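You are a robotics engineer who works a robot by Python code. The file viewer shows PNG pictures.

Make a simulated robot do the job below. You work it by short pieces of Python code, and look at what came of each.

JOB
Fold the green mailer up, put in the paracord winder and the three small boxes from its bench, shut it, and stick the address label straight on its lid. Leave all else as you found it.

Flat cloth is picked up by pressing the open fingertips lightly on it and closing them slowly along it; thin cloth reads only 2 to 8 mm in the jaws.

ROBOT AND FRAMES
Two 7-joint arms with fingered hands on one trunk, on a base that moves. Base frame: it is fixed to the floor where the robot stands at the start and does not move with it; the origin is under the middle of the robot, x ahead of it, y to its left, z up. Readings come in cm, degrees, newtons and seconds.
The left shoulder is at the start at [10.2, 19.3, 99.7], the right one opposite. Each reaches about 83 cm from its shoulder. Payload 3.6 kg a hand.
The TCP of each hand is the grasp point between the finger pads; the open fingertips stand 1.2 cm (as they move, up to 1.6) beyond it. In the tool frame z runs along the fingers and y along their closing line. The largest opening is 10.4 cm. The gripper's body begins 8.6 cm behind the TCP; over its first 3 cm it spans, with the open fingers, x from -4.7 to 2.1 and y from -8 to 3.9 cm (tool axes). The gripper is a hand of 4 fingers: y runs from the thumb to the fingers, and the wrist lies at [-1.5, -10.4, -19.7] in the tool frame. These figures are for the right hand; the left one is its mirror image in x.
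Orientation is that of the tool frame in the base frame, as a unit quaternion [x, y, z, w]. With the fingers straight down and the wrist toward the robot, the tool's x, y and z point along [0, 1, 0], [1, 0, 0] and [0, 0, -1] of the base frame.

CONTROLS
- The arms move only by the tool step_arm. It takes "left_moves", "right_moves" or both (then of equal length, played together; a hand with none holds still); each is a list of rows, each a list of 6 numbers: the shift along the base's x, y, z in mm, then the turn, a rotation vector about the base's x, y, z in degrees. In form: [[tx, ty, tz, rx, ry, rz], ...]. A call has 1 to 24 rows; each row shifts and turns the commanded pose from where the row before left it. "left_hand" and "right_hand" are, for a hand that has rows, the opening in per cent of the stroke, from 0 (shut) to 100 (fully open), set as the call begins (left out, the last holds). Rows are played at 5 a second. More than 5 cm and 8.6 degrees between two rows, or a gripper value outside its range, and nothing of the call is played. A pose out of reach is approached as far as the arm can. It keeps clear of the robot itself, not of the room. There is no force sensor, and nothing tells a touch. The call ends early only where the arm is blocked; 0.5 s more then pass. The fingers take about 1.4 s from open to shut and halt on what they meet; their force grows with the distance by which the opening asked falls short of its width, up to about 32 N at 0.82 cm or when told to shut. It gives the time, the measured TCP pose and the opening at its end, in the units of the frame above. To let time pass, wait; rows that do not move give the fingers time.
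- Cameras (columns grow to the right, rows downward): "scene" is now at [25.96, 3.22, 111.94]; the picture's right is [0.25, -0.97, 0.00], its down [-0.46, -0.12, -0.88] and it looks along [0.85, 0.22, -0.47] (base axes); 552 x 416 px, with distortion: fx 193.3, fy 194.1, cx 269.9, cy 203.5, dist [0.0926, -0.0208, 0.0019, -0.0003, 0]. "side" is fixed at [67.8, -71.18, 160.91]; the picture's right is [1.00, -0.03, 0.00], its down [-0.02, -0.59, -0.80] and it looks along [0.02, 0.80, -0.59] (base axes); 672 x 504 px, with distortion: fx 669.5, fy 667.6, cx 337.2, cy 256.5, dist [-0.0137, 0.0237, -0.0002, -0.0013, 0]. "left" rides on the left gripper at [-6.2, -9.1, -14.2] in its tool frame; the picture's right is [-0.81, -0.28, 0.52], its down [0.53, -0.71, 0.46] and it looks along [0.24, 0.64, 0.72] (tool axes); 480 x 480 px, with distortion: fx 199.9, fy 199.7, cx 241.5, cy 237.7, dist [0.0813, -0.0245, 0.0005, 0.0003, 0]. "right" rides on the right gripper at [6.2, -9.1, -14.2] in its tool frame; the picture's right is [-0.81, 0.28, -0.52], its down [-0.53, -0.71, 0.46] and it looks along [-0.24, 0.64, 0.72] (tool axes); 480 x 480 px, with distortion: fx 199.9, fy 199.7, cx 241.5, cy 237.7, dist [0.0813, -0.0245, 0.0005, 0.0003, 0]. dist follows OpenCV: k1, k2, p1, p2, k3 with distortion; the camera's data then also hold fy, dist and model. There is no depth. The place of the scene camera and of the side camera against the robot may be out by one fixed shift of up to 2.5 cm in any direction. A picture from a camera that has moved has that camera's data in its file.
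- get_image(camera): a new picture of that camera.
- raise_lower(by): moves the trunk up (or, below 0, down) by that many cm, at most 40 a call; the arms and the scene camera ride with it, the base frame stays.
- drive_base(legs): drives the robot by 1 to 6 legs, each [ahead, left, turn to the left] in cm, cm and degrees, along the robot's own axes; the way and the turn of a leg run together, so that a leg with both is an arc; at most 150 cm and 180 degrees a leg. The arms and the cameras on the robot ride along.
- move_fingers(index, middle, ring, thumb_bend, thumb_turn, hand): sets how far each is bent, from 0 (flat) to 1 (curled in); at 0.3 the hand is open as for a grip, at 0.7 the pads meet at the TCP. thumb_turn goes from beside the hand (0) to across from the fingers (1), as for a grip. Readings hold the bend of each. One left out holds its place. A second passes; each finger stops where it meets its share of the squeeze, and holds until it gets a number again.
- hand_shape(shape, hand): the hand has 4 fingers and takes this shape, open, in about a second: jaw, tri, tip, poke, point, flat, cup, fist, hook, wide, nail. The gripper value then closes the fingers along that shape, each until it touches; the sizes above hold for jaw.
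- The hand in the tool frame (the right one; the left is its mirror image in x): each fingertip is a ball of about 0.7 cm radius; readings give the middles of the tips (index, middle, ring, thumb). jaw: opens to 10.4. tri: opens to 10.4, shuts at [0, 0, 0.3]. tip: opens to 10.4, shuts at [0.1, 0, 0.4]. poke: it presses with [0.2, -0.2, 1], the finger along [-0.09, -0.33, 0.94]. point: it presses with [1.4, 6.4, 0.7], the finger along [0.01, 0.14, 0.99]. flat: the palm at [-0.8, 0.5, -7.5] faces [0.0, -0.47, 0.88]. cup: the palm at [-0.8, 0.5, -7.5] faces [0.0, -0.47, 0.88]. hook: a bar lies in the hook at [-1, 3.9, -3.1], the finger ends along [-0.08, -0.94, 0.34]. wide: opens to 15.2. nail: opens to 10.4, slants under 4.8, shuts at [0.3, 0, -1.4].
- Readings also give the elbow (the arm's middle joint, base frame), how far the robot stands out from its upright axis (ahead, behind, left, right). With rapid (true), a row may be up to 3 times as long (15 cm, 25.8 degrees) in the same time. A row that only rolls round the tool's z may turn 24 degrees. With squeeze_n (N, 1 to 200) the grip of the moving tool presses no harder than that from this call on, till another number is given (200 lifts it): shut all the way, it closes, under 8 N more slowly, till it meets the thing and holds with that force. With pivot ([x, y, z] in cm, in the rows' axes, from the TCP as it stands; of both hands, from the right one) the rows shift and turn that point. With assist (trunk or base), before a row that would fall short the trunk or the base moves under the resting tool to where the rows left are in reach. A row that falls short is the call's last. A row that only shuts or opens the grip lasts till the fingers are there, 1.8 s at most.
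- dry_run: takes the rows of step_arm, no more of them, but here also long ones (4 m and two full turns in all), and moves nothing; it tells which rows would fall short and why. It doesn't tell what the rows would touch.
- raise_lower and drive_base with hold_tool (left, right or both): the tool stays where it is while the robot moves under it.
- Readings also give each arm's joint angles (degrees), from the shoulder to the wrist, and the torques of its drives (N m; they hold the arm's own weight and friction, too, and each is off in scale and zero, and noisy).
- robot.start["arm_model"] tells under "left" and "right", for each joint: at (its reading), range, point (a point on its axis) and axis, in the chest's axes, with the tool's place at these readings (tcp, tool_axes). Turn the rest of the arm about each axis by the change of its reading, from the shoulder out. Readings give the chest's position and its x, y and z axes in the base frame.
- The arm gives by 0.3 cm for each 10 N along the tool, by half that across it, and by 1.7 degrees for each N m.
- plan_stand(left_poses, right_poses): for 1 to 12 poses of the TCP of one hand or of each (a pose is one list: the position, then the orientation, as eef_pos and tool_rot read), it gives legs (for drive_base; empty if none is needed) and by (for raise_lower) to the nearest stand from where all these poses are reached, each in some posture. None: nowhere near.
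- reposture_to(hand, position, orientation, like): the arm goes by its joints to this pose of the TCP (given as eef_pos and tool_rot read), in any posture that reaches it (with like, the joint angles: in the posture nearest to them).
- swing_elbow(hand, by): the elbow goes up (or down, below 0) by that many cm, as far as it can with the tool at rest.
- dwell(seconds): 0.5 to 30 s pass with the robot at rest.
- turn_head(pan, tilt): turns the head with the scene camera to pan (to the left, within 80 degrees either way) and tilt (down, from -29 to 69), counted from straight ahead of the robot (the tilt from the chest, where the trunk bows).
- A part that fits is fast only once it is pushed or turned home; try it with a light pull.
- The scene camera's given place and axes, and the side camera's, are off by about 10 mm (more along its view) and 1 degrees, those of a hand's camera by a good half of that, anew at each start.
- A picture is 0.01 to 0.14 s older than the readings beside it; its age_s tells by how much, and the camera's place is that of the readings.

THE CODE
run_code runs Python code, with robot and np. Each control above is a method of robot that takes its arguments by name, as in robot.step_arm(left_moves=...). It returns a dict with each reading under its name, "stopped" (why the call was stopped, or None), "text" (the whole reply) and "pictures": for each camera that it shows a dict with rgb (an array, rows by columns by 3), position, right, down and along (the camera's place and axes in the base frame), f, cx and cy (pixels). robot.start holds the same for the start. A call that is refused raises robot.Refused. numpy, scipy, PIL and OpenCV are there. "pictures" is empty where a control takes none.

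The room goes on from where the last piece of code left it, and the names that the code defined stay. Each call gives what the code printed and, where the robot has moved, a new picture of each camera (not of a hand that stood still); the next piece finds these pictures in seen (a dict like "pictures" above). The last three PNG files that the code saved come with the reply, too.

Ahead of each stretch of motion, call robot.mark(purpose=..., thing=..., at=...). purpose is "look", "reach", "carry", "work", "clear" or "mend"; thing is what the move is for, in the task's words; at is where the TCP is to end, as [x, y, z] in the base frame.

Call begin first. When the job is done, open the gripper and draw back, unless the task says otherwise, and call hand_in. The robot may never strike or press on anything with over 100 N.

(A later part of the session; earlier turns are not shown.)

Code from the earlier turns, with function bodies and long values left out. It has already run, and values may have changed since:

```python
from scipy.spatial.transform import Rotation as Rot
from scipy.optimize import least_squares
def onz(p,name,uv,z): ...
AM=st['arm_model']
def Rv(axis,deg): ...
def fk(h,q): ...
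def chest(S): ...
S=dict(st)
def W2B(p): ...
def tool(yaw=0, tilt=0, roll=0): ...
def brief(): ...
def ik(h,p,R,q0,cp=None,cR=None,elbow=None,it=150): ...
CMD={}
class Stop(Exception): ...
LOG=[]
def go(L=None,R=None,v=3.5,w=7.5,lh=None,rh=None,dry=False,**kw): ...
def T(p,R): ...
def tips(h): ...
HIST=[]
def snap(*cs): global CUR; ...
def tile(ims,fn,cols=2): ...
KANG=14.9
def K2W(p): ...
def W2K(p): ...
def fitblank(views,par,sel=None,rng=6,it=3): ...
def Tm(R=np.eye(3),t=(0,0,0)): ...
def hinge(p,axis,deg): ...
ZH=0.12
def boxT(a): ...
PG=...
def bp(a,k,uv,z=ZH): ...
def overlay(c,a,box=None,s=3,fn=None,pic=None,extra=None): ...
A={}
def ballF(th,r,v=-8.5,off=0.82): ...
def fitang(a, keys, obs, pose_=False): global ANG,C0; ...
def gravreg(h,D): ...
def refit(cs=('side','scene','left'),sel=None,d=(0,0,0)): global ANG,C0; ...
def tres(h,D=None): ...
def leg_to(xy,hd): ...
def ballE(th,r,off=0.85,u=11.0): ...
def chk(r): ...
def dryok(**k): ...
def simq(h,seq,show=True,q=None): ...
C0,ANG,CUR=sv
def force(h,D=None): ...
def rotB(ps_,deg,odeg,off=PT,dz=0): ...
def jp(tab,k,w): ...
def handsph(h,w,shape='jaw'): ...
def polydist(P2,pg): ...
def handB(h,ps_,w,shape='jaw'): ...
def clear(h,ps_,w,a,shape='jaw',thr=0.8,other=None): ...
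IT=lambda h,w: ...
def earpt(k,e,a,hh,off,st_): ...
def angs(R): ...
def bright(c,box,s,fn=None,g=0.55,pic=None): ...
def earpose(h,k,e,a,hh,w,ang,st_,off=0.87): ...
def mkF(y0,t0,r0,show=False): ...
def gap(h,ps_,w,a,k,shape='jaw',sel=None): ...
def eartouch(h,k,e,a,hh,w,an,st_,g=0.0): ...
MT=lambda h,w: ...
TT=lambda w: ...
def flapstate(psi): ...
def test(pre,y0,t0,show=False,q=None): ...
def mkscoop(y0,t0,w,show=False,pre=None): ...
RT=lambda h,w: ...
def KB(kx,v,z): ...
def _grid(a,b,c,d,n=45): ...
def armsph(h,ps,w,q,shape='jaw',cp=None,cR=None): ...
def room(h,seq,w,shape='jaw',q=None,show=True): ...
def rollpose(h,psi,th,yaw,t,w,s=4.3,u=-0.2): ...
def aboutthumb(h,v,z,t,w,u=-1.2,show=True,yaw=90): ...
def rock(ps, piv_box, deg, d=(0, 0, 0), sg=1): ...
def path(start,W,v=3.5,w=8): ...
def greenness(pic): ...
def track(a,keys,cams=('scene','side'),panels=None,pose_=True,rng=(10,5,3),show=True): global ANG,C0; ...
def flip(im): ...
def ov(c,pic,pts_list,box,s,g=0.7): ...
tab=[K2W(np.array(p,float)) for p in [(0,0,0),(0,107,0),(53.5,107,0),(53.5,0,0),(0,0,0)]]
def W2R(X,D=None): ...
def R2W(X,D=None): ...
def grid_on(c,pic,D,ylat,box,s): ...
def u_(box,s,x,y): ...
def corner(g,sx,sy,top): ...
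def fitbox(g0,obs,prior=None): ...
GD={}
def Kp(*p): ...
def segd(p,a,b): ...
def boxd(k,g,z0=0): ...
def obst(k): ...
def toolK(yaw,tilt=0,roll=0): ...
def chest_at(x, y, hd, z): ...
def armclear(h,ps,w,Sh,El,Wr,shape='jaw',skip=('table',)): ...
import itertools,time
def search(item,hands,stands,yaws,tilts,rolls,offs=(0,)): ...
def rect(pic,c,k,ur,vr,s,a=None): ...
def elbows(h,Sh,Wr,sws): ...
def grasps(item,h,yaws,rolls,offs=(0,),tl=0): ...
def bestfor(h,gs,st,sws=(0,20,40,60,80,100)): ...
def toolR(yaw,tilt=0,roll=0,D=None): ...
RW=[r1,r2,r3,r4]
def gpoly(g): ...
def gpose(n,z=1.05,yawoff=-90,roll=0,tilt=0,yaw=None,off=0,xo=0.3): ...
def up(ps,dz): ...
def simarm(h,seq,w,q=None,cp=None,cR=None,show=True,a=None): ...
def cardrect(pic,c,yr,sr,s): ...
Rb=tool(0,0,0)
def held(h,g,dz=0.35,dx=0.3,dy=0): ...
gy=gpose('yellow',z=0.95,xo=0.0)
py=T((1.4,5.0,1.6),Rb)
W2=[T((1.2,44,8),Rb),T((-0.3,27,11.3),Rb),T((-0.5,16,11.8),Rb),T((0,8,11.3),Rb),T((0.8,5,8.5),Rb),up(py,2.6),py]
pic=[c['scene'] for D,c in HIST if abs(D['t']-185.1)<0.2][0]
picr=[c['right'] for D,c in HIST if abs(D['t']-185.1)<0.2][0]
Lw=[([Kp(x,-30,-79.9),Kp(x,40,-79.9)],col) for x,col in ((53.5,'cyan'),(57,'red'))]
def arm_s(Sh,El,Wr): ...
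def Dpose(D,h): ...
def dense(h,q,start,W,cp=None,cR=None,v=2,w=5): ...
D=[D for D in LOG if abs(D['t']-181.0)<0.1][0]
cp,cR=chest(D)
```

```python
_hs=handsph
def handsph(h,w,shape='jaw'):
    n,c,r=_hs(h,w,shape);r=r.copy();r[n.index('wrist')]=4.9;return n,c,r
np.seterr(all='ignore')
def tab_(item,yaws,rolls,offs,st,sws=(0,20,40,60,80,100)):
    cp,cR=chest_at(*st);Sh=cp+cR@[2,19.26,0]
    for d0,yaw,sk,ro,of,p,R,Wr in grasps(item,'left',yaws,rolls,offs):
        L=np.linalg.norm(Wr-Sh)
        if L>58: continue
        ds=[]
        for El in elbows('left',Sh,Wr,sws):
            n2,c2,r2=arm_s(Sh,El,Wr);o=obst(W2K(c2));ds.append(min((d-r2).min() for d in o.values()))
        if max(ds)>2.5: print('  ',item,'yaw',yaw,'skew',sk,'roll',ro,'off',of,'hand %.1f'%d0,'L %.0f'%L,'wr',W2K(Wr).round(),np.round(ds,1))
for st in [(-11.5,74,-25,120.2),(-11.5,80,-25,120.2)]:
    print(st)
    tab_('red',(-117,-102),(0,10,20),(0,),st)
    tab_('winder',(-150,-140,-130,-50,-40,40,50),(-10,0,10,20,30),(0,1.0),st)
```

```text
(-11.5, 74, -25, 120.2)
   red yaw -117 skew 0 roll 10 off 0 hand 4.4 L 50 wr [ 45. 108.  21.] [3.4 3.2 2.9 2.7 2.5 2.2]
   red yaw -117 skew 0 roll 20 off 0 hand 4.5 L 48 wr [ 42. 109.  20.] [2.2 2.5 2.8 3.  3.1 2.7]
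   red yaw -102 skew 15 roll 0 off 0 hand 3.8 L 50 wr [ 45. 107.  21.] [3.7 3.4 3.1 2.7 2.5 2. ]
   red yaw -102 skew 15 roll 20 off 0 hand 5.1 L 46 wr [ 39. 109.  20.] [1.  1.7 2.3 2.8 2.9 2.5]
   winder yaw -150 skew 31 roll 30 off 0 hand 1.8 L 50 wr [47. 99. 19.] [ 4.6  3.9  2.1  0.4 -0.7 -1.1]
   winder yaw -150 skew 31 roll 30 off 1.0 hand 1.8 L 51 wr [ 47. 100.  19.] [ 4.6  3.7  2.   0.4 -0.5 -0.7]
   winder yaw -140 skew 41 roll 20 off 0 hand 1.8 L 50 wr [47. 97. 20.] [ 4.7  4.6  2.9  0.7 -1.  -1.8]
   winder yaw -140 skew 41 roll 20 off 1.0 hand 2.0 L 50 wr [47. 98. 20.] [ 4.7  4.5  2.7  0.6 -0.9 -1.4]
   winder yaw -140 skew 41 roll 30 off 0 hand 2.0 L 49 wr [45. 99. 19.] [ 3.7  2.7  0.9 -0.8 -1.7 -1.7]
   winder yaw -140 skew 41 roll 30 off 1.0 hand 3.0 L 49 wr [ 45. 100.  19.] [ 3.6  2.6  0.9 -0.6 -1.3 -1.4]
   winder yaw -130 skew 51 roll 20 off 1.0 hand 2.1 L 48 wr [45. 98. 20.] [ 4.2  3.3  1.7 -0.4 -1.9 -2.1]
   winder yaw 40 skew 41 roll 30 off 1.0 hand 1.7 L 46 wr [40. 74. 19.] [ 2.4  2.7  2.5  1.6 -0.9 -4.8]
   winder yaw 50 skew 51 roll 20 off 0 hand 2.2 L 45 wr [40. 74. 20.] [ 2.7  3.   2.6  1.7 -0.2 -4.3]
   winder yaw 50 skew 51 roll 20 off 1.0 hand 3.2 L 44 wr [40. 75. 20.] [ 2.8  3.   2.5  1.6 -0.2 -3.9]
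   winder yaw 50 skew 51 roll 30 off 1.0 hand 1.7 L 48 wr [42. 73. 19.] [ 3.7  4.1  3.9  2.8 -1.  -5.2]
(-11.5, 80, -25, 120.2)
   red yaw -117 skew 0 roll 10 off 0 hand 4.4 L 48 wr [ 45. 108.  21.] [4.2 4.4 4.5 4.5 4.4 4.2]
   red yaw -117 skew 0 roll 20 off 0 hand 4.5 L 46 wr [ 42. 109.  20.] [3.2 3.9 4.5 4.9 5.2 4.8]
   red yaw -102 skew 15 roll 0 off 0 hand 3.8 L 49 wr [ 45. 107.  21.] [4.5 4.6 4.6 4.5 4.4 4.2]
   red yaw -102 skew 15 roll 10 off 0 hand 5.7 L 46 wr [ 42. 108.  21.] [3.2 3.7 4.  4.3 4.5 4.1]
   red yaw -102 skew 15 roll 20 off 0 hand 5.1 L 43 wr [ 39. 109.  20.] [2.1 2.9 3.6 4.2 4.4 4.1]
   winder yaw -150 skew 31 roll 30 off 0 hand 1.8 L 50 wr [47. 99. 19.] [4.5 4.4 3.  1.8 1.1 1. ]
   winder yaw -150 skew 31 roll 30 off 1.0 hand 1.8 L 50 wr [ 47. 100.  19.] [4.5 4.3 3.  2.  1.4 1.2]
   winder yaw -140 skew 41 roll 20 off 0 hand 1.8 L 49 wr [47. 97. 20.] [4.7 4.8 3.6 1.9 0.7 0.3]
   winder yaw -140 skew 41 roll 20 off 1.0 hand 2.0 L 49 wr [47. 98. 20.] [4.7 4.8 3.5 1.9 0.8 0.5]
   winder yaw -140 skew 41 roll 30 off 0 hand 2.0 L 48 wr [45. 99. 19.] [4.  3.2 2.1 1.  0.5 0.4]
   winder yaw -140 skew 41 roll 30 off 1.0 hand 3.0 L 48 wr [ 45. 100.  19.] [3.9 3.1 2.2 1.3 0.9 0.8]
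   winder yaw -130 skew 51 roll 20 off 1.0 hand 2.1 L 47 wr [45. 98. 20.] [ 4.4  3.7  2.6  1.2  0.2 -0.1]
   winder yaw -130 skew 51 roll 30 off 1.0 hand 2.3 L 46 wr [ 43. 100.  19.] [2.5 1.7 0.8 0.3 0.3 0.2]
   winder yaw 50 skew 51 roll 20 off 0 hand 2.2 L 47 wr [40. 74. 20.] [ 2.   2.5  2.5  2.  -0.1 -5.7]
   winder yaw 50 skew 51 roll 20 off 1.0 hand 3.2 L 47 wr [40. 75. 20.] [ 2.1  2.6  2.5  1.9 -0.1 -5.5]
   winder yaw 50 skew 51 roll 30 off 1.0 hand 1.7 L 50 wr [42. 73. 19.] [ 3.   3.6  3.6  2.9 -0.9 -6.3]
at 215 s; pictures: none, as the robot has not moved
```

```python
def KP(x,y,z,yaw,tilt=0,roll=0): return (Kp(x,y,z+0.05),toolK(yaw,tilt,roll))
def boxobst(k,a=None):
    a=a or A;c=W2B(K2W(k));M=boxT(a);dm=np.full(len(c),99.)
    for kk,pg in PG.items():
        l=(np.c_[c,np.ones(len(c))]@np.linalg.inv(M[kk]).T)[:,:3]
        dm=np.minimum(dm,np.hypot(polydist(l[:,:2],pg),l[:,2]-ZH)-0.15)
    return dm
def bodyd(X,cp,cR):
    # rough trunk and head of the robot, in the chest frame
    l=(X-cp)@cR
    q=np.abs(l-[0,0,-14])-[9.5,13,22];d1=np.linalg.norm(np.maximum(q,0),axis=1)
    q=np.abs(l-[3,0,23])-[11,10,12];d2=np.linalg.norm(np.maximum(q,0),axis=1)
    return d1,d2
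def trip(h,q,start,W,cp,cR,w=6,shape='jaw',v=2.5,wv=6,thr=5,every=3,item=None,a=None):
    sg=1 if h=='left' else -1;Sh=cp+cR@[2,19.26*sg,0];worst={};seq=path(start,W,v,wv)
    for i,ps in enumerate(seq):
        q,e,El,Wr=ik(h,ps[0],ps[1],q,cp,cR)
        n,c,r=handsph(h,w,shape);c=ps[0]+c@ps[1].T;n2,c2,r2=arm_s(Sh,El,Wr);n=n+n2;c=np.r_[c,c2];r=np.r_[r,r2]
        if item is not None: n=n+['item']*len(item);c=np.r_[c,ps[0]+item@ps[1].T];r=np.r_[r,np.full(len(item),0.7)]
        k=W2K(c);o=obst(k);o['box']=boxobst(k,a);o['trunk'],o['head']=bodyd(c,cp,cR);nn=np.array(n);out={}
        for key,d in o.items():
            d=d-r
            if key=='table': d=np.where([x.startswith(('idx','mid','ring','th','item')) for x in n],99,d)
            if key in('trunk','head'): d=np.where(nn=='upper',99,d)
            out[key]=(d.min(),n[d.argmin()])
            if d.min()<worst.get(key,(99,))[0]: worst[key]=(round(float(d.min()),1),n[d.argmin()],i)
        if every and (i%every==0 or i==len(seq)-1 or e>0.2): print(i,W2K(ps[0]).round(),q.round().astype(int),'e%.1f'%e if e>0.05 else '','el',W2K(El).round(),' '.join('%s/%s:%.1f'%(k_,v_[1],v_[0]) for k_,v_ in sorted(out.items(),key=lambda x:x[1][0]) if v_[0]<thr))
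    print('worst',{k:v for k,v in worst.items() if v[0]<thr+1})
    return q
ST2=(-11.5,78,-25,120.2);cp2,cR2=chest_at(*ST2);cp1,cR1=chest(S)
def to1(ps,cpa=None,cRa=None):  # pose at stand 2 -> same arm pose at the present stand
    Rr=cR1@cR2.T;return (cp1+Rr@(ps[0]-cp2),Rr@ps[1])
A2=KP(27,101,33,-75)
A1=to1(A2);print('A1',W2K(A1[0]),angs(A1[1]))
out1=[up(CMD['left'],3),T((0.4,5.5,10),Rb),T((-3,14,17),tool(-10)),A1]
q=trip('left',np.array(S['left_joint angles']),CMD['left'],out1,cp1,cR1,6)
gr=gpose('red',z=1.0,yaw=-112,roll=10,xo=0)
inr=[KP(39,99,30,-105,0,8),KP(41.7,98,20,-112,0,10),up(gr,4),gr]
qr=trip('left',q,A2,inr,cp2,cR2,6,'tip')
```

```text
A1 [-12.86  70.45  33.  ] [-51.6  -0.1  -0. ]
0 [12. 40.  3.] [ 65  28 -65 116  13 -92  69]  el [-12.  65.  18.] box/idx:0.9
3 [12. 40.  8.] [  69   28  -62  122   18 -100   68]  el [-11.  65.  19.] box/ringtip:2.0
6 [ 9. 44. 13.] [  70   35  -56  132   27 -103   65]  el [-12.  69.  21.] box/ring:4.0
9 [ 7. 48. 17.] [  70   47  -46  141   41 -100   59]  el [-15.  74.  25.] 
11 [ 4. 51. 19.] [ 67  56 -35 143  54 -94  50] e0.9 el [-19.  77.  27.] 
12 [ 2. 53. 20.] [ 64  61 -28 143  61 -91  45] e1.5 el [-21.  78.  28.] 
13 [ 1. 55. 22.] [ 60  68 -21 143  69 -86  39] e1.7 el [-24.  80.  30.] 
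14 [-0. 56. 23.] [ 54  78 -14 143  77 -77  34] e1.8 el [-27.  81.  34.] 
15 [-2. 58. 24.] [ 35  72  11 143  82 -83  25] e1.6 el [-29.  81.  31.] 
16 [-3. 59. 25.] [ 29  67  25 143  87 -90  18] e1.2 el [-30.  80.  28.] 
17 [-5. 61. 26.] [ 26  62  34 143  91 -96  12] e0.6 el [-31.  79.  26.] 
18 [-6. 63. 27.] [  25   60   41  142   95 -101    7]  el [-31.  78.  25.] 
21 [-10.  67.  31.] [  27   58   54  133  108 -114   -6]  el [-31.  78.  25.] 
23 [-13.  70.  33.] [  14   64   68  125  117 -114  -17]  el [-35.  79.  28.] 
worst {'box': (0.9, 'idx', 0)}
0 [ 29. 101.  33.] [  14   65   64  122  116 -112  -24]  el [ 14. 120.  29.] 
3 [ 35. 100.  31.] [  14   73   49  110  116 -103  -48]  el [ 16. 120.  32.] 
6 [40. 99. 28.] [ 12  82  37 100 120 -94 -70]  el [ 17. 120.  37.] 
9 [41. 98. 22.] [  8  84  27  98 121 -85 -82]  el [ 17. 120.  37.] 
12 [42. 98. 16.] [  4  87  17  96 124 -74 -92]  el [ 18. 120.  38.] 
15 [42. 98.  9.] [ -13   97   14   93  137  -57 -107]  el [ 20. 119.  41.] 
18 [42. 97.  3.] [ -37  104   22   88  152  -48 -122]  el [ 23. 116.  41.] card/fore:4.3
19 [42. 97.  1.] [ -44  106   25   86  157  -46 -126]  el [ 24. 115.  40.] card/fore:3.8
worst {'card': (3.8, 'fore', 19), 'foot': (5.5, 'idx', 19), 'wall': (5.3, 'wrist', 10)}
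at 215 s; pictures: none, as the robot has not moved
```

```python
A2=KP(39,94,33,-95,0,5)
A1=to1(A2);print('A1',W2K(A1[0]),angs(A1[1]))
out1=[up(CMD['left'],3),T((0.4,5.5,10),Rb),T((-1,16,20),tool(-32)),A1]
q1=trip('left',np.array(S['left_joint angles']),CMD['left'],out1,cp1,cR1,6,every=4)
inr=[KP(41.7,97.6,22,-112,0,10),up(gr,4),gr]
qr=trip('left',q1,A2,inr,cp2,cR2,6,'tip',every=4)
itm=np.array([[x,y,0.7] for x in (-4.5,0,4.5) for y in (-2,2)])
pr=T((1.0,-2.6,2.4),tool(-90,0,10))
back=[up(gr,4),KP(41,96,24,-108,0,10),KP(37,90,31.5,-100,0,10),KP(24,72,32,-85,0,10),KP(12,54,24,-80,0,10),T((-0.5,3,13),tool(-90,0,10)),up(pr,6),pr]
print('back');qb=trip('left',qr,gr,back,cp2,cR2,3.3,'tip',item=itm,every=3)
```

```text
A1 [ 1.03 70.94 32.99] [-71.6  -0.    4.9]
0 [12. 40.  3.] [ 65  28 -65 116  13 -92  69]  el [-12.  65.  18.] box/idx:0.9
4 [11. 40. 10.] [  70   28  -61  124   20 -103   68]  el [-10.  65.  20.] box/idx:2.6
8 [ 9. 47. 17.] [ 73  47 -47 134  46 -90  46]  el [-14.  74.  25.] box/ring:3.3
12 [ 7. 54. 22.] [ 72  65 -33 132  74 -78  18]  el [-21.  79.  31.] 
16 [ 4. 62. 27.] [ 68  80 -23 123 101 -73 -13]  el [-27.  81.  36.] 
20 [ 2. 69. 32.] [ 69  87 -18 109 119 -84 -43]  el [-30.  82.  40.] 
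21 [ 1. 71. 33.] [ 70  87 -17 104 121 -89 -48]  el [-30.  82.  39.] 
worst {'box': (0.9, 'idx', 0)}
0 [40. 95. 31.] [ 67  90 -21 104 124 -85 -57]  el [ 18. 120.  41.] 
4 [42. 98. 22.] [ 60  92 -31  96 128 -79 -87]  el [ 18. 120.  40.] 
8 [42. 97. 12.] [ 53  89 -39  95 127 -67 -97]  el [ 18. 120.  38.] 
12 [42. 97.  3.] [  48   81  -44   88  123  -61 -104]  el [ 19. 119.  34.] card/fore:3.9
13 [42. 97.  1.] [  47   78  -44   86  122  -60 -106]  el [ 19. 118.  32.] card/fore:3.8
worst {'card': (3.8, 'fore', 13), 'foot': (5.5, 'idx', 13), 'wall': (5.3, 'wrist', 4)}
back
0 [42. 97.  3.] [  48   81  -44   88  123  -61 -104]  el [ 19. 119.  34.] foot/item:2.4 card/fore:3.9 strut/item:4.7
3 [42. 97. 10.] [ 51  88 -41  95 126 -63 -97]  el [ 18. 120.  37.] 
6 [41. 97. 17.] [ 55  93 -36 100 128 -68 -89]  el [ 17. 120.  40.] 
9 [41. 96. 24.] [ 60  93 -29 101 127 -76 -80]  el [ 17. 120.  41.] 
12 [39. 92. 29.] [ 63  93 -23 110 125 -76 -63]  el [ 17. 120.  42.] card/item:3.2
15 [36. 88. 32.] [ 70  87 -18 119 117 -79 -42]  el [ 19. 119.  39.] card/item:3.3
18 [31. 82. 32.] [ 80  75 -22 131 106 -82 -17]  el [ 23. 116.  36.] card/item:3.6
21 [27. 76. 32.] [ 92  60 -31 139  95 -89   8]  el [ 28. 110.  35.] card/item:4.2
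24 [23. 70. 31.] [101  44 -42 143  85 -95  28] e0.1 el [ 32. 101.  35.] head/cam:-0.4 card/fore:3.0 trunk/cam:3.6
25 [22. 68. 30.] [102  39 -46 143  81 -97  33] e0.3 el [33. 99. 35.] head/cam:-1.4 trunk/cam:2.9 card/fore:3.0
26 [20. 67. 30.] [102  35 -49 143  77 -98  37] e0.3 el [33. 96. 35.] head/wrist:-2.6 trunk/cam:2.3 card/fore:2.8
27 [19. 65. 29.] [102  30 -53 143  73 -99  41] e0.2 el [33. 93. 35.] head/wrist:-2.8 trunk/cam:1.8 card/fore:2.7
30 [16. 59. 26.] [ 103   17  -63  140   62 -102   49]  el [32. 86. 34.] head/wrist:-2.8 trunk/cam:1.4 card/fore:2.0
33 [12. 54. 24.] [ 103    5  -72  132   53 -102   55]  el [30. 80. 33.] head/wrist:-2.8 card/fore:0.9 trunk/cam:1.5 box/item:4.4 strut/fore:4.7
36 [12. 48. 20.] [100  -1 -79 119  45 -94  52]  el [28. 77. 32.] card/fore:-0.9 head/wrist:1.3 box/item:1.8 strut/fore:2.7
39 [11. 42. 16.] [ 98  -8 -84 104  40 -86  48]  el [25. 74. 30.] card/fore:-1.4 strut/fore:1.3 box/item:2.8
42 [12. 36. 12.] [ 95 -16 -88  86  37 -75  43]  el [22. 71. 29.] card/fore:0.1 strut/fore:1.3 box/item:2.9
45 [13. 32.  6.] [ 91 -21 -91  70  36 -65  38]  el [20. 70. 28.] box/item:1.4 card/fore:1.6 strut/fore:2.0
47 [13. 32.  2.] [ 88 -21 -94  65  33 -60  39]  el [19. 70. 26.] box/item:-0.0 card/fore:1.6 strut/fore:2.1
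worst {'card': (-1.4, 'fore', 38), 'strut': (1.2, 'fore', 40), 'foot': (2.4, 'item', 0), 'wall': (5.3, 'wrist', 0), 'box': (-0.0, 'item', 47), 'trunk': (1.4, 'cam', 30), 'head': (-2.8, 'wrist', 33)}
at 215 s; pictures: none, as the robot has not moved
```

```python
ST2=(-12,82,-25,120.2);cp2,cR2=chest_at(*ST2)
ST3=(-29,60,-25,120.2);cp3,cR3=chest_at(*ST3)
def remap(ps,a,b):
    Rr=b[1]@a[1].T;return (b[0]+Rr@(ps[0]-a[0]),Rr@ps[1])
def drivechk(h,q,ps,sa,sb,w=6,shape='tip',item=None):
    sg=1 if h=='left' else -1;a=chest_at(*sa);worst={}
    th=np.radians(sb[2]-sa[2]);d=np.array([sb[0]-sa[0],sb[1]-sa[1]])
    for t in np.linspace(0,1,21):
        if abs(th)>1e-3:
            z=complex(*d)*(np.exp(1j*th*t)-1)/(np.exp(1j*th)-1);xy=(sa[0]+z.real,sa[1]+z.imag)
        else: xy=(sa[0]+d[0]*t,sa[1]+d[1]*t)
        b=chest_at(xy[0],xy[1],sa[2]+np.degrees(th)*t,sa[3]);p=remap(ps,a,b)
        _,_,pts,_=fk(h,q);pts=b[0]+pts@b[1].T
        n,c,r=handsph(h,w,shape);c=p[0]+c@p[1].T;n2,c2,r2=arm_s(pts[1],pts[3],pts[5]);n=n+n2;c=np.r_[c,c2];r=np.r_[r,r2]
        if item is not None: n=n+['item']*len(item);c=np.r_[c,p[0]+item@p[1].T];r=np.r_[r,np.full(len(item),0.7)]
        k=W2K(c);o=obst(k);o['box']=boxobst(k)
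        for key,dd in o.items():
            dd=dd-r
            if dd.min()<worst.get(key,(99,))[0]: worst[key]=(round(float(dd.min()),1),n[dd.argmin()],round(t,2))
    print('drive',h,{k:v for k,v in worst.items() if v[0]<10})
def standK():
    x,y,hd=S['robot x, y, heading'];k=W2K(np.array([x,y,0.]));return (k[0],k[1],hd-KANG,S['chest position'][2])
ST1=standK();print(ST1)
A2=KP(39,98,34,-100,0,5);A1=remap(A2,(cp2,cR2),(cp1,cR1))
out1=[up(CMD['left'],3),T((0.4,5.5,10),Rb),T((-1,16,20),tool(-32)),A1]
q1=trip('left',np.array(S['left_joint angles']),CMD['left'],out1,cp1,cR1,6,every=0)
drivechk('left',q1,A1,ST1,ST2,10.4);drivechk('right',np.array(S['right_joint angles']),CMD['right'],ST1,ST2,3,'jaw')
inr=[KP(41.7,97.6,22,-112,0,10),up(gr,4),gr]
qr=trip('left',q1,A2,inr,cp2,cR2,6,'tip',every=6)
B2=KP(39.5,96,33.5,-105,0,10)
qb=trip('left',qr,gr,[up(gr,4),KP(41.5,97,24,-108,0,10),B2],cp2,cR2,3.3,'tip',item=itm,every=0)
drivechk('left',qb,B2,ST2,ST3,3.3,item=itm);drivechk('right',np.array(S['right_joint angles']),remap(CMD['right'],(cp1,cR1),(cp2,cR2)),ST2,ST3,3,'jaw')
B3=remap(B2,(cp2,cR2),(cp3,cR3));print('B3',W2K(B3[0]))
dl=[KP(14,62,29,-95,0,10),KP(10,48,19,-85,0,10),T((-0.3,1,12.5),tool(-90,0,10)),up(pr,6),pr]
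qd=trip('left',qb,B3,dl,cp3,cR3,3.3,'tip',item=itm,every=4)
C2=KP(40,90,33.5,-125,0,20);C3=remap(C2,(cp2,cR2),(cp3,cR3))
print('up');qc=trip('left',qd,pr,[up(pr,6),T((-0.3,1,12.5),tool(-92,0,10)),KP(10,48,20,-100,0,14),KP(15,59,30,-113,0,17),C3],cp3,cR3,6,'tip',every=4)
drivechk('left',qc,C2,ST3,ST2,9.3)
gw=gpose('winder',z=1.0,yaw=-143,roll=28,tilt=2,xo=0)
print('winder');qw=trip('left',qc,C2,[KP(42,87,22,-138,1,26),up(gw,4),gw],cp2,cR2,9.3,'tip',every=3)
```

```text
(np.float64(-33.24341572292656), np.float64(30.283665008225466), 7.6, 120.17)
worst {'box': (0.9, 'idx', 0)}
drive left {'card': (6.5, 'idxtip', np.float64(0.8)), 'strut': (9.9, 'idxtip', np.float64(0.75)), 'wall': (8.2, 'wrist', np.float64(1.0))}
drive right {}
0 [40. 98. 32.] [ 71  81 -17 101 119 -94 -56]  el [ 20. 122.  37.] 
6 [42. 98. 17.] [ 51  82 -23  99 118 -76 -82]  el [ 19. 123.  36.] 
12 [42. 97.  3.] [ 42  72 -30  90 111 -65 -94]  el [ 19. 121.  30.] card/fore:4.8
13 [42. 97.  1.] [ 42  70 -31  88 110 -64 -96]  el [ 19. 121.  29.] card/fore:4.8
worst {'card': (4.8, 'fore', 12), 'foot': (5.5, 'idx', 13), 'wall': (5.3, 'wrist', 4)}
worst {'card': (4.7, 'item', 11), 'strut': (4.7, 'item', 0), 'foot': (2.4, 'item', 0), 'wall': (5.3, 'wrist', 0)}
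drive left {'card': (4.9, 'item', np.float64(0.35)), 'strut': (8.4, 'item', np.float64(0.5)), 'wall': (8.8, 'wrist', np.float64(0.0))}
drive right {}
B3 [22.5  74.   33.55]
0 [21. 72. 33.] [ 75  79 -18 108 116 -92 -50]  el [ 4. 99. 37.] 
4 [16. 65. 30.] [ 74  76 -21 125 108 -81 -29]  el [ 5. 99. 36.] 
8 [13. 59. 27.] [ 78  64 -30 135  90 -81  -8]  el [ 8. 94. 32.] 
12 [11. 52. 22.] [ 78  49 -43 138  69 -84   8]  el [11. 87. 28.] box/item:2.5
16 [10. 44. 17.] [ 78  35 -54 130  51 -85  14]  el [12. 80. 24.] box/item:3.2
20 [11. 36. 13.] [ 78  22 -61 114  40 -81  15]  el [11. 73. 22.] box/item:3.3
24 [13. 32.  6.] [ 75  17 -65 100  36 -71  10]  el [ 9. 71. 20.] box/item:1.4
26 [13. 32.  2.] [ 72  17 -66  97  33 -65   9]  el [ 8. 71. 19.] box/item:-0.0
worst {'card': (5.9, 'item', 1), 'box': (-0.0, 'item', 26)}
up
0 [13. 32.  4.] [ 73  17 -66  99  34 -68  10]  el [ 9. 71. 20.] box/idx:2.6
4 [12. 35. 11.] [ 78  21 -62 110  40 -78  12]  el [11. 72. 22.] 
8 [11. 42. 16.] [ 79  33 -56 126  53 -81   6]  el [12. 79. 24.] 
12 [11. 50. 21.] [ 81  48 -46 134  73 -79  -7]  el [12. 86. 28.] 
16 [14. 56. 27.] [ 83  60 -34 131  94 -80 -26]  el [10. 92. 32.] 
20 [18. 62. 31.] [ 82  67 -26 119 109 -86 -47]  el [ 8. 95. 34.] 
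24 [23. 68. 34.] [ 84  68 -23 102 116 -98 -68]  el [ 8. 95. 35.] 
worst {'box': (2.6, 'idx', 0)}
drive left {'card': (9.4, 'idxtip', np.float64(0.0)), 'wall': (-9.5, 'wrist', np.float64(1.0))}
winder
0 [40. 89. 31.] [ 80  68 -23 102 115 -95 -74]  el [ 25. 118.  34.] 
3 [42. 88. 24.] [ 70  65 -24 100 113 -90 -89]  el [ 24. 117.  31.] wall/wrist:4.7
6 [42. 87. 17.] [  62   63  -26   97  110  -85 -101]  el [ 23. 117.  29.] card/fore:2.9 wall/wrist:3.5
9 [42. 86. 10.] [  57   59  -28   91  107  -81 -112]  el [ 23. 116.  26.] card/fore:0.3 wall/wrist:2.8
12 [43. 86.  3.] [  54   54  -31   83  104  -79 -122]  el [ 22. 114.  23.] card/fore:0.7 wall/wrist:2.4 disp/idxtip:4.4
13 [43. 86.  1.] [  53   52  -31   80  104  -78 -124]  el [ 22. 113.  22.] card/fore:1.1 wall/wrist:2.4 foot/idx:4.4 disp/idxtip:4.4
worst {'card': (0.2, 'fore', 10), 'strut': (5.1, 'idx', 13), 'foot': (4.4, 'idx', 13), 'disp': (4.4, 'idxtip', 11), 'wall': (2.4, 'wrist', 13)}
at 215 s; pictures: none, as the robot has not moved
```

```python
def swing(h,q,ps,by,cp,cR):
    sg=1 if h=='left' else -1;Sh=cp+cR@[2,19.26*sg,0];q,e,El,Wr=ik(h,ps[0],ps[1],q,cp,cR);z0=El[2]
    sws=np.arange(0,180,2.);E=elbows(h,Sh,Wr,sws);i=int(np.argmin([np.linalg.norm(x-El) for x in E]))
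    while 0<i<len(sws)-1 and (E[i][2]-z0)*np.sign(by)<abs(by):
        i-=int(np.sign(by));q,e,El,Wr=ik(h,ps[0],ps[1],q,cp,cR,elbow=E[i])
    print('swung to',sws[i],q.round(),W2K(El).round(),round(e,2));return q
drivechk('left',qc,C3,ST3,ST2,9.3)
for by in (14,20):
    qs=swing('left',qc,C2,by,cp2,cR2)
    qw=trip('left',qs,C2,[KP(42,87,22,-138,1,26),up(gw,4),gw],cp2,cR2,9.3,'tip',every=3)
```

```text
drive left {'card': (6.0, 'idxtip', np.float64(0.45)), 'strut': (9.5, 'idxtip', np.float64(0.35)), 'wall': (7.5, 'wrist', np.float64(1.0))}
swung to 82.0 [ 169.   76. -128.  102.  137.  -76.  -84.] [ 21. 121.  46.] 0.0
0 [40. 89. 31.] [ 166   76 -129  102  137  -73  -90]  el [ 21. 121.  46.] 
3 [42. 88. 24.] [ 154   74 -130  100  141  -66 -108]  el [ 23. 119.  45.] wall/wrist:4.7
6 [42. 87. 17.] [ 142   70 -131   97  145  -59 -122]  el [ 25. 118.  43.] wall/wrist:3.5
9 [42. 86. 10.] [ 129   66 -130   91  150  -54 -135]  el [ 27. 116.  41.] wall/wrist:2.8 card/fore:4.5
12 [43. 86.  3.] [ 116   61 -127   83  156  -51 -147]  el [ 28. 113.  38.] wall/wrist:2.4 card/fore:2.4 disp/idxtip:4.4
13 [43. 86.  1.] [ 113   59 -126   80  157  -50 -150]  el [ 29. 113.  37.] card/fore:1.9 wall/wrist:2.4 foot/idx:4.4 disp/idxtip:4.4
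worst {'card': (1.9, 'fore', 13), 'strut': (5.1, 'idx', 13), 'foot': (4.4, 'idx', 13), 'disp': (4.4, 'idxtip', 11), 'wall': (2.4, 'wrist', 13)}
swung to 64.0 [ 169.   76. -128.  102.  137.  -76.  -84.] [ 21. 121.  46.] 0.01
0 [40. 89. 31.] [ 166   76 -129  102  137  -73  -90]  el [ 21. 121.  46.] 
3 [42. 88. 24.] [ 154   74 -130  100  141  -66 -108]  el [ 23. 119.  45.] wall/wrist:4.7
6 [42. 87. 17.] [ 142   70 -131   97  145  -59 -122]  el [ 25. 118.  43.] wall/wrist:3.5
9 [42. 86. 10.] [ 129   66 -130   91  150  -54 -135]  el [ 27. 116.  41.] wall/wrist:2.8 card/fore:4.5
12 [43. 86.  3.] [ 116   61 -127   83  156  -51 -147]  el [ 28. 113.  38.] wall/wrist:2.4 card/fore:2.4 disp/idxtip:4.4
13 [43. 86.  1.] [ 113   59 -126   80  157  -50 -150]  el [ 29. 113.  37.] card/fore:1.9 wall/wrist:2.4 foot/idx:4.4 disp/idxtip:4.4
worst {'card': (1.9, 'fore', 13), 'strut': (5.1, 'idx', 13), 'foot': (4.4, 'idx', 13), 'disp': (4.4, 'idxtip', 11), 'wall': (2.4, 'wrist', 13)}
at 215 s; pictures: none, as the robot has not moved
```

```python
for ST in [(-12,82,-25,120.2),(-10.5,82,-20,120.2)]:
  cpx,cRx=chest_at(*ST);print(ST)
  C2=KP(40,94,33.5,-125,0,20);M2=KP(42,91,13,-138,1,26)
  q_=dense('left',qc,remap(KP(40,90,33.5,-125,0,20),(cp2,cR2),(cpx,cRx)),[C2],cpx,cRx)[0]
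  qm=trip('left',q_,C2,[M2],cpx,cRx,9.3,'tip',every=4)
  for by in (16,22):
    qs=swing('left',qm,M2,by,cpx,cRx)
    qw=trip('left',qs,M2,[up(gw,4),gw],cpx,cRx,9.3,'tip',every=3)
    qo=trip('left',qw,gw,[up(gw,4),KP(42,87,22,-138,1,26),KP(40,88,34,-125,0,22)],cpx,cRx,5.2,'tip',every=5,item=itm)
```

```text
(-12, 82, -25, 120.2)
0 [40. 94. 31.] [ 75  75 -20 101 120 -94 -79]  el [ 22. 120.  36.] 
4 [41. 92. 22.] [ 60  76 -22 101 119 -84 -95]  el [ 21. 121.  34.] 
8 [42. 91. 13.] [  53   69  -26   95  114  -79 -110]  el [ 21. 120.  30.] card/fore:3.7 wall/wrist:3.9
worst {'card': (3.7, 'fore', 8), 'wall': (3.9, 'wrist', 8)}
swung to 56.0 [ 148.   72. -146.   95.  149.  -56. -132.] [ 24. 119.  43.] 0.0
0 [42. 90. 11.] [ 142   69 -144   93  153  -54 -137]  el [ 25. 117.  43.] wall/wrist:3.5
3 [43. 86.  5.] [ 126   60 -137   85  161  -50 -149]  el [ 29. 113.  40.] wall/wrist:2.4 card/fore:3.4 disp/idxtip:4.4
5 [43. 86.  1.] [ 117   58 -133   80  163  -49 -154]  el [ 29. 112.  38.] card/fore:2.1 wall/wrist:2.4 foot/idx:4.4 disp/idxtip:4.4
worst {'card': (2.1, 'fore', 5), 'strut': (5.1, 'idx', 5), 'foot': (4.4, 'idx', 5), 'disp': (4.4, 'idxtip', 3), 'wall': (2.4, 'wrist', 5)}
0 [43. 86.  3.] [ 121   59 -135   83  161  -50 -151]  el [ 29. 113.  39.] wall/wrist:2.4 disp/item:2.6 card/fore:2.7 foot/item:4.7
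5 [42. 87. 15.] [ 145   67 -141   95  151  -55 -130]  el [ 26. 117.  44.] wall/wrist:3.3
10 [41. 87. 27.] [ 167   71 -142  102  144  -64 -105]  el [ 22. 119.  47.] 
13 [40. 88. 34.] [ 169   74 -128  104  137  -72  -83]  el [ 21. 120.  47.] 
worst {'card': (2.7, 'fore', 0), 'strut': (5.9, 'item', 0), 'foot': (4.7, 'item', 0), 'disp': (2.6, 'item', 0), 'label': (4.7, 'item', 1), 'wall': (2.4, 'wrist', 1)}
swung to 32.0 [ 148.   72. -146.   95.  149.  -56. -132.] [ 24. 119.  43.] 0.02
0 [42. 90. 11.] [ 142   69 -144   93  153  -54 -137]  el [ 25. 117.  43.] wall/wrist:3.5
3 [43. 86.  5.] [ 126   60 -137   85  161  -50 -149]  el [ 29. 113.  40.] wall/wrist:2.4 card/fore:3.4 disp/idxtip:4.4
5 [43. 86.  1.] [ 117   58 -133   80  163  -49 -154]  el [ 29. 112.  38.] card/fore:2.1 wall/wrist:2.4 foot/idx:4.4 disp/idxtip:4.4
worst {'card': (2.1, 'fore', 5), 'strut': (5.1, 'idx', 5), 'foot': (4.4, 'idx', 5), 'disp': (4.4, 'idxtip', 3), 'wall': (2.4, 'wrist', 5)}
0 [43. 86.  3.] [ 121   59 -135   83  161  -50 -151]  el [ 29. 113.  39.] wall/wrist:2.4 disp/item:2.6 card/fore:2.7 foot/item:4.7
5 [42. 87. 15.] [ 145   67 -141   95  151  -55 -130]  el [ 26. 117.  44.] wall/wrist:3.3
10 [41. 87. 27.] [ 167   71 -142  102  144  -64 -105]  el [ 22. 119.  47.] 
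13 [40. 88. 34.] [ 169   74 -128  104  137  -72  -83]  el [ 21. 120.  47.] 
worst {'card': (2.7, 'fore', 0), 'strut': (5.9, 'item', 0), 'foot': (4.7, 'item', 0), 'disp': (2.6, 'item', 0), 'label': (4.7, 'item', 1), 'wall': (2.4, 'wrist', 1)}
(-10.5, 82, -20, 120.2)
0 [40. 94. 31.] [ 81  67 -23 102 116 -97 -75]  el [ 23. 120.  34.] 
4 [41. 92. 22.] [ 67  66 -24 102 113 -88 -91]  el [ 22. 121.  31.] 
8 [42. 91. 13.] [  59   61  -28   96  109  -84 -107]  el [ 21. 119.  27.] card/fore:3.3 wall/wrist:3.9
worst {'card': (3.3, 'fore', 8), 'wall': (3.9, 'wrist', 8)}
swung to 64.0 [ 142.   66. -140.   96.  150.  -55. -132.] [ 24. 119.  44.] 0.0
0 [42. 90. 11.] [ 137   63 -138   94  152  -53 -135]  el [ 26. 118.  43.] wall/wrist:3.5
3 [43. 86.  5.] [ 122   55 -132   86  158  -49 -146]  el [ 29. 114.  40.] wall/wrist:2.4 card/fore:3.5 disp/idxtip:4.4
5 [43. 86.  1.] [ 115   52 -130   81  161  -48 -151]  el [ 29. 113.  37.] wall/wrist:2.4 card/fore:2.4 foot/idx:4.4 disp/idxtip:4.4
worst {'card': (2.4, 'fore', 5), 'strut': (5.1, 'idx', 5), 'foot': (4.4, 'idx', 5), 'disp': (4.4, 'idxtip', 3), 'wall': (2.4, 'wrist', 5)}
0 [43. 86.  3.] [ 119   54 -131   84  159  -49 -148]  el [ 29. 113.  39.] wall/wrist:2.4 disp/item:2.6 card/fore:2.9 foot/item:4.7
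5 [42. 87. 15.] [ 141   60 -137   96  153  -53 -130]  el [ 26. 117.  45.] wall/wrist:3.3
10 [41. 87. 27.] [ 163   64 -139  103  149  -60 -107]  el [ 23. 119.  49.] 
13 [40. 88. 34.] [ 169   66 -131  104  143  -66  -87]  el [ 21. 121.  50.] 
worst {'card': (2.9, 'fore', 0), 'strut': (5.9, 'item', 0), 'foot': (4.7, 'item', 0), 'disp': (2.6, 'item', 0), 'label': (4.7, 'item', 1), 'wall': (2.4, 'wrist', 1)}
swung to 44.0 [ 146.   64. -146.   96.  155.  -53. -135.] [ 25. 119.  45.] 0.01
0 [42. 90. 11.] [ 140   61 -144   94  157  -51 -139]  el [ 26. 118.  44.] wall/wrist:3.5
3 [43. 86.  5.] [ 125   53 -137   86  163  -49 -149]  el [ 29. 113.  41.] wall/wrist:2.4 card/fore:3.7 disp/idxtip:4.4
5 [43. 86.  1.] [ 117   52 -133   81  163  -48 -153]  el [ 30. 112.  38.] wall/wrist:2.4 card/fore:2.4 foot/idx:4.4 disp/idxtip:4.4
worst {'card': (2.4, 'fore', 5), 'strut': (5.1, 'idx', 5), 'foot': (4.4, 'idx', 5), 'disp': (4.4, 'idxtip', 3), 'wall': (2.4, 'wrist', 5)}
0 [43. 86.  3.] [ 120   53 -134   84  162  -48 -150]  el [ 29. 113.  39.] wall/wrist:2.4 disp/item:2.6 card/fore:3.0 foot/item:4.7
5 [42. 87. 15.] [ 143   59 -140   96  156  -52 -132]  el [ 26. 117.  45.] wall/wrist:3.3
10 [41. 87. 27.] [ 166   62 -144  103  152  -59 -110]  el [ 22. 119.  50.] 
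13 [40. 88. 34.] [ 169   66 -131  104  143  -66  -87]  el [ 21. 121.  50.] 
worst {'card': (3.0, 'fore', 0), 'strut': (5.9, 'item', 0), 'foot': (4.7, 'item', 0), 'disp': (2.6, 'item', 0), 'label': (4.7, 'item', 1), 'wall': (2.4, 'wrist', 1)}
at 215 s; pictures: none, as the robot has not moved
```

```python
def grasps2(item,h,yaws,rolls,offs=(0,),w=9.3):
    g=GD[item];sg=1 if h=='left' else -1;out=[]
    for yaw,ro,of in itertools.product(yaws,rolls,offs):
        R=toolK(yaw,0,ro);p=K2W(np.array([g[0],g[1],1.1])+Rv([0,0,1],g[2])@[of,0,0]);sk=(yaw-g[2])%180-90
        n,c,r=handsph(h,w,'tip');k=W2K(p+c@R.T);o=obst(k);d0=min((d-r).min() for kk,d in o.items() if kk not in('table',))
        nt=np.array([not x.startswith(('idx','th')) for x in n]);dt=(k[nt,2]-r[nt]-1.2).min()
        if d0>2.2 and dt>0.5: out.append((d0,yaw,round(sk),ro,of,p,R,p+R@[1.5*sg,-10.44,-19.72]))
    return out
def ikel(h,ps,El,cp,cR):
    rg=np.array(AM[h]['range']);best=None
    for q0 in ([90,45,-90,85,120,-60,-100],[90,45,-90,85,60,-60,60],[40,60,-30,90,90,-60,0],[-30,100,20,90,130,-50,-100],[100,30,-110,80,-60,50,60]):
        pt=cR.T@(ps[0]-cp);Rt=cR.T@ps[1];et=cR.T@(El-cp)
        def f(q):
            pp,RR,pts,ax=fk(h,q);return np.r_[pp-pt,np.degrees(Rot.from_matrix(RR@Rt.T).as_rotvec())*0.4,0.3*(pts[3]-et)]
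        s=least_squares(f,np.array(q0,float),bounds=(rg[:,0]+1,rg[:,1]-1),max_nfev=40)
        if np.linalg.norm(s.fun)<0.5:
            m=np.minimum(s.x-rg[:,0],rg[:,1]-s.x).min()
            if best is None or m>best[0]: best=(m,s.x)
            if m>8: break
    return best
print(AM['right']['range'])
t0=time.time();cand=[]
for h in ('left','right'):
    sg=1 if h=='left' else -1
    gs=grasps2('winder',h,[s*y for s in (1,-1) for y in (35,45,135,145)],(-30,-20,-10,0,10,20,30),(0,))
    print(h,[(round(g_[0],1),)+g_[1:4] for g_ in gs])
    for hd in (-30,-15,0,15,30):
      for z in (120.2,126):
        x=-5.8+(3 if z<122 else 0.5)*np.cos(np.radians(hd))-19*abs(np.sin(np.radians(hd)))-1
        for y in (55,62,70,78,84):
            cp,cR=chest_at(x,y,hd,z);Sh=cp+cR@[2,19.26*sg,0]
            for g_ in gs:
                Wr=g_[-1];L=np.linalg.norm(Wr-Sh)
                if L>56: continue
                sws=(0,15,30,45,60,80,100)
                for sw,El in zip(sws,elbows(h,Sh,Wr,sws)):
                    n2,c2,r2=arm_s(Sh,El,Wr);k=W2K(c2);d=min((d-r2).min() for d in obst(k).values())
                    if d>3.3: cand.append((min(d,g_[0]+1.5),d,h,(round(x,1),y,hd,z),g_,sw,El,L))
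print(len(cand),time.time()-t0)
cand.sort(key=lambda c:-(c[0]+0.2*c[1]+c[5]*0.02))
cnt={}
for c in cand:
    key=(c[2],c[4][1]>0,abs(c[4][1])>90)
    if cnt.get(key,0)>=7 or time.time()-t0>100: continue
    cp,cR=chest_at(*c[3]);b=ikel(c[2],(c[4][5],c[4][6]),c[6],cp,cR);cnt[key]=cnt.get(key,0)+(1 if b else 0.25)
    if b:
        n2,c2,r2=arm_s(cp+cR@[2,19.26*(1 if c[2]=='left' else -1),0],c[6],c[4][-1])
        print(c[2],c[3],'yaw,skew,roll',c[4][1:4],'hand %.1f arm %.1f box %.1f'%(c[4][0],c[1],(boxobst(W2K(c2))-r2).min()),'sw',c[5],'L %.0f'%c[7],b[1].round())
```

```text
[[-66.0, 170.0], [-23.0, 147.0], [-147.0, 147.0], [2.0, 144.0], [-164.0, 164.0], [-115.0, 115.0], [-172.0, 172.0]]
left [(np.float64(2.7), 35, 36, 10), (np.float64(2.4), 35, 36, 20), (np.float64(3.2), 45, 46, 10), (np.float64(2.3), 45, 46, 20), (np.float64(2.8), -35, -34, -20), (np.float64(3.4), -45, -44, -20), (np.float64(3.0), -135, 46, 20), (np.float64(3.7), -135, 46, 30), (np.float64(2.9), -145, 36, 30)]
right [(np.float64(2.5), 45, 46, 10), (np.float64(2.3), 45, 46, 20), (np.float64(2.3), 135, -44, -20), (np.float64(4.0), -35, -34, -30), (np.float64(3.3), -35, -34, -20), (np.float64(3.4), -45, -44, -30), (np.float64(3.4), -45, -44, -20), (np.float64(2.8), -45, -44, -10)]
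184 3.1688060760498047
right (np.float64(-3.8), 70, 0, 120.2) yaw,skew,roll (135, -44, -20) hand 2.3 arm 4.4 box 0.9 sw 100 L 54 [ 93.   5. -91.  66. 107. -54. -94.]
right (np.float64(-8.8), 70, 15, 120.2) yaw,skew,roll (135, -44, -20) hand 2.3 arm 4.1 box 1.7 sw 100 L 53 [ 91.  22. -84.  69. 107. -54. -95.]
right (np.float64(-3.8), 70, 0, 120.2) yaw,skew,roll (135, -44, -20) hand 2.3 arm 5.5 box 3.2 sw 80 L 54 [ 103.    3. -109.   66.  128.  -44. -101.]
right (np.float64(-8.8), 70, 15, 120.2) yaw,skew,roll (135, -44, -20) hand 2.3 arm 5.3 box 3.9 sw 80 L 53 [ 102.   21. -105.   69.  127.  -44. -102.]
right (np.float64(-3.8), 78, 0, 120.2) yaw,skew,roll (135, -44, -20) hand 2.3 arm 5.0 box 5.9 sw 80 L 50 [ 103.   17. -108.   77.  125.  -44. -103.]
right (np.float64(-8.8), 78, 15, 120.2) yaw,skew,roll (135, -44, -20) hand 2.3 arm 4.4 box 6.6 sw 80 L 50 [ 101.   35. -103.   79.  125.  -45. -105.]
right (np.float64(-13.7), 70, 30, 120.2) yaw,skew,roll (135, -44, -20) hand 2.3 arm 4.4 box 5.3 sw 80 L 52 [  99.   41.  -99.   71.  128.  -46. -105.]
right (np.float64(-3.8), 62, 0, 120.2) yaw,skew,roll (45, 46, 20) hand 2.3 arm 3.5 box -2.1 sw 100 L 53 [ 92.  -2. -95.  68.  64. -36.  38.]
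right (np.float64(-8.8), 62, 15, 120.2) yaw,skew,roll (45, 46, 20) hand 2.3 arm 3.5 box -2.0 sw 100 L 52 [ 90.  16. -88.  72.  63. -37.  38.]
right (np.float64(-3.8), 70, 0, 120.2) yaw,skew,roll (45, 46, 20) hand 2.3 arm 3.5 box -1.3 sw 100 L 49 [ 90.  13. -93.  83.  62. -38.  37.]
right (np.float64(-3.8), 70, 0, 120.2) yaw,skew,roll (45, 46, 20) hand 2.3 arm 3.8 box 1.9 sw 80 L 49 [ 103.   10. -111.   83.   67.  -25.   49.]
right (np.float64(-8.8), 62, 15, 120.2) yaw,skew,roll (45, 46, 20) hand 2.3 arm 3.6 box 0.9 sw 80 L 52 [ 102.   14. -108.   72.   71.  -25.   47.]
right (np.float64(-3.8), 62, 0, 120.2) yaw,skew,roll (45, 46, 20) hand 2.3 arm 3.6 box 0.6 sw 80 L 53 [ 102.   -5. -112.   68.   73.  -25.   47.]
right (np.float64(-3.8), 70, 0, 120.2) yaw,skew,roll (45, 46, 20) hand 2.3 arm 4.3 box 5.1 sw 60 L 49 [ 114.    4. -128.   83.   65.  -13.   66.]
left (np.float64(-3.8), 84, 0, 120.2) yaw,skew,roll (-135, 46, 20) hand 3.0 arm 3.9 box 47.5 sw 45 L 48 [ 123.   19. -142.   85.   -7.   36.   39.]
left (np.float64(-3.8), 84, 0, 120.2) yaw,skew,roll (-145, 36, 30) hand 2.9 arm 3.8 box 47.5 sw 45 L 49 [ 121.   21. -142.   84.   -1.   40.   18.]
at 215 s; pictures: none, as the robot has not moved
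```

```python
qL0=np.array(S['left_joint angles']);qR0=np.array(S['right_joint angles'])
def scen(ST2,every=4,AL=(38,101,34,-100,0,8),AR=(38,72,35,115,0,-12),byR=0):
    cp2,cR2=chest_at(*ST2)
    A2=KP(*AL);A1=remap(A2,(cp2,cR2),(cp1,cR1));E2=KP(*AR);E1=remap(E2,(cp2,cR2),(cp1,cR1))
    print('A1',W2K(A1[0]).round(),angs(A1[1]),'E1',W2K(E1[0]).round(),angs(E1[1]))
    outL=[up(CMD['left'],3),T((0.4,5.5,10),Rb),T((-1,14,20),tool(-32)),A1]
    outR=[(R2W((22,-44,92)),toolR(30,0,0)),(R2W((32,-36,102)),toolR(60,0,-4)),(R2W((38,-24,112)),toolR(90,0,-8)),E1]
    q1=trip('left',qL0,CMD['left'],outL,cp1,cR1,6,every=0);q2=trip('right',qR0,CMD['right'],outR,cp1,cR1,3,every=every*2)
    if byR: q2=swing('right',q2,E1,byR,cp1,cR1)
    drivechk('left',q1,A1,ST1,ST2,10.4);drivechk('right',q2,E1,ST1,ST2,10.4)
    gr=gpose('red',z=1.0,yaw=-110,roll=14,xo=0);gw=gpose('winder',z=1.0,yaw=137,roll=-20,xo=0,off=0.3)
    print('red');qr=trip('left',q1,A2,[KP(41.7,98,22,-108,0,13),up(gr,4),gr],cp2,cR2,6,'tip',every=every)
    print('winder');qw=trip('right',q2,E2,[KP(42,84,24,133,0,-18),up(gw,5),gw],cp2,cR2,9.3,'tip',every=every)
    return outL,outR
o=scen((-6,79,0,120.2))
```

```text
A1 [ 8. 58. 34.] [-101.6   -0.     7.9] E1 [11. 29. 35.] [113.4   0.  -11.9]
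worst {'box': (0.9, 'idx', 0)}
0 [-16. -12.   6.] [-35  13  69 126  89 -73 -53]  el [-49.  -1.  24.] 
8 [-2. -6. 16.] [-27  49  68 127 100 -81 -44]  el [-35. -15.  27.] 
16 [ 6.  6. 28.] [-19  86  64 122 121 -77 -48]  el [-19. -19.  39.] 
24 [10. 22. 34.] [-27 123  70 110 139 -67 -64]  el [ -6. -11.  50.] 
27 [11. 29. 35.] [-31 136  74 101 143 -67 -71]  el [-1. -5. 52.] 
worst {}
drive left {'card': (6.4, 'idxtip', np.float64(0.75)), 'strut': (9.9, 'idxtip', np.float64(0.7))}
drive right {'card': (7.4, 'idxtip', np.float64(0.7)), 'wall': (9.0, 'wrist', np.float64(1.0)), 'box': (5.6, 'thtip', np.float64(0.3))}
red
0 [ 39. 101.  32.] [  91   51  -29  101  109 -105  -53]  el [ 20. 122.  33.] 
4 [41. 99. 24.] [ 81  49 -31 100 102 -98 -66]  el [ 19. 121.  29.] 
8 [42. 98. 15.] [ 70  48 -34  99  96 -89 -77]  el [ 17. 120.  25.] 
12 [42. 97.  5.] [ 61  46 -37  93  91 -81 -88]  el [ 15. 119.  22.] card/fore:4.0
14 [42. 97.  1.] [ 59  44 -38  88  89 -78 -92]  el [ 15. 119.  21.] card/fore:4.0
worst {'card': (4.0, 'fore', 12), 'strut': (5.9, 'idx', 14), 'foot': (5.5, 'idx', 14)}
winder
0 [39. 74. 33.] [-34 138  74 100 143 -65 -73]  el [22. 41. 51.] 
4 [41. 81. 27.] [-55 146  90  96 128 -65 -77] e1.0 el [27. 45. 44.] 
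5 [41. 82. 26.] [-58 146  90  97 126 -62 -80] e2.3 el [27. 45. 43.] wall/wrist:4.2
6 [42. 84. 24.] [-60 146  90  98 125 -59 -83] e3.6 el [28. 45. 41.] wall/wrist:3.4
7 [42. 84. 22.] [-63 146  90  98 123 -58 -84] e3.7 el [28. 45. 40.] wall/wrist:3.3
8 [42. 85. 20.] [-65 146  89  98 122 -56 -86] e4.0 el [28. 45. 39.] wall/wrist:3.2
9 [42. 85. 17.] [-65 146  85  98 122 -52 -89] e4.3 el [28. 45. 39.] wall/wrist:3.1
10 [42. 85. 15.] [-65 146  81  99 123 -48 -92] e4.7 el [28. 45. 39.] wall/wrist:3.0
11 [42. 85. 13.] [-65 146  78  99 124 -45 -95] e5.3 el [28. 45. 38.] wall/wrist:2.9
12 [42. 86. 11.] [-65 146  74  99 126 -41 -98] e5.9 el [28. 45. 38.] wall/wrist:2.8 disp/thtip:4.4
13 [42. 86.  8.] [ -65  146   71   99  127  -38 -101] e6.7 el [28. 45. 38.] wall/wrist:2.7 disp/thtip:3.7 card/fore:4.4
14 [43. 86.  6.] [ -65  146   67  100  129  -35 -105] e7.6 el [27. 45. 38.] wall/wrist:2.6 disp/thumb:3.6 card/fore:3.7
15 [43. 86.  4.] [ -65  146   64  100  131  -31 -108] e8.5 el [27. 44. 38.] wall/wrist:2.6 card/fore:3.0 disp/thbase:3.4
16 [43. 86.  1.] [ -65  146   61  100  133  -28 -112] e9.6 el [27. 44. 38.] card/fore:2.5 wall/wrist:2.6 disp/thbase:2.6 label/cam:3.7 foot/idx:4.2
worst {'card': (2.5, 'fore', 16), 'strut': (5.2, 'idx', 16), 'foot': (4.2, 'idx', 16), 'disp': (2.6, 'thbase', 16), 'label': (3.7, 'cam', 16), 'wall': (2.6, 'wrist', 16), 'box': (5.1, 'upper', 16)}
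at 215 s; pictures: none, as the robot has not moved
```

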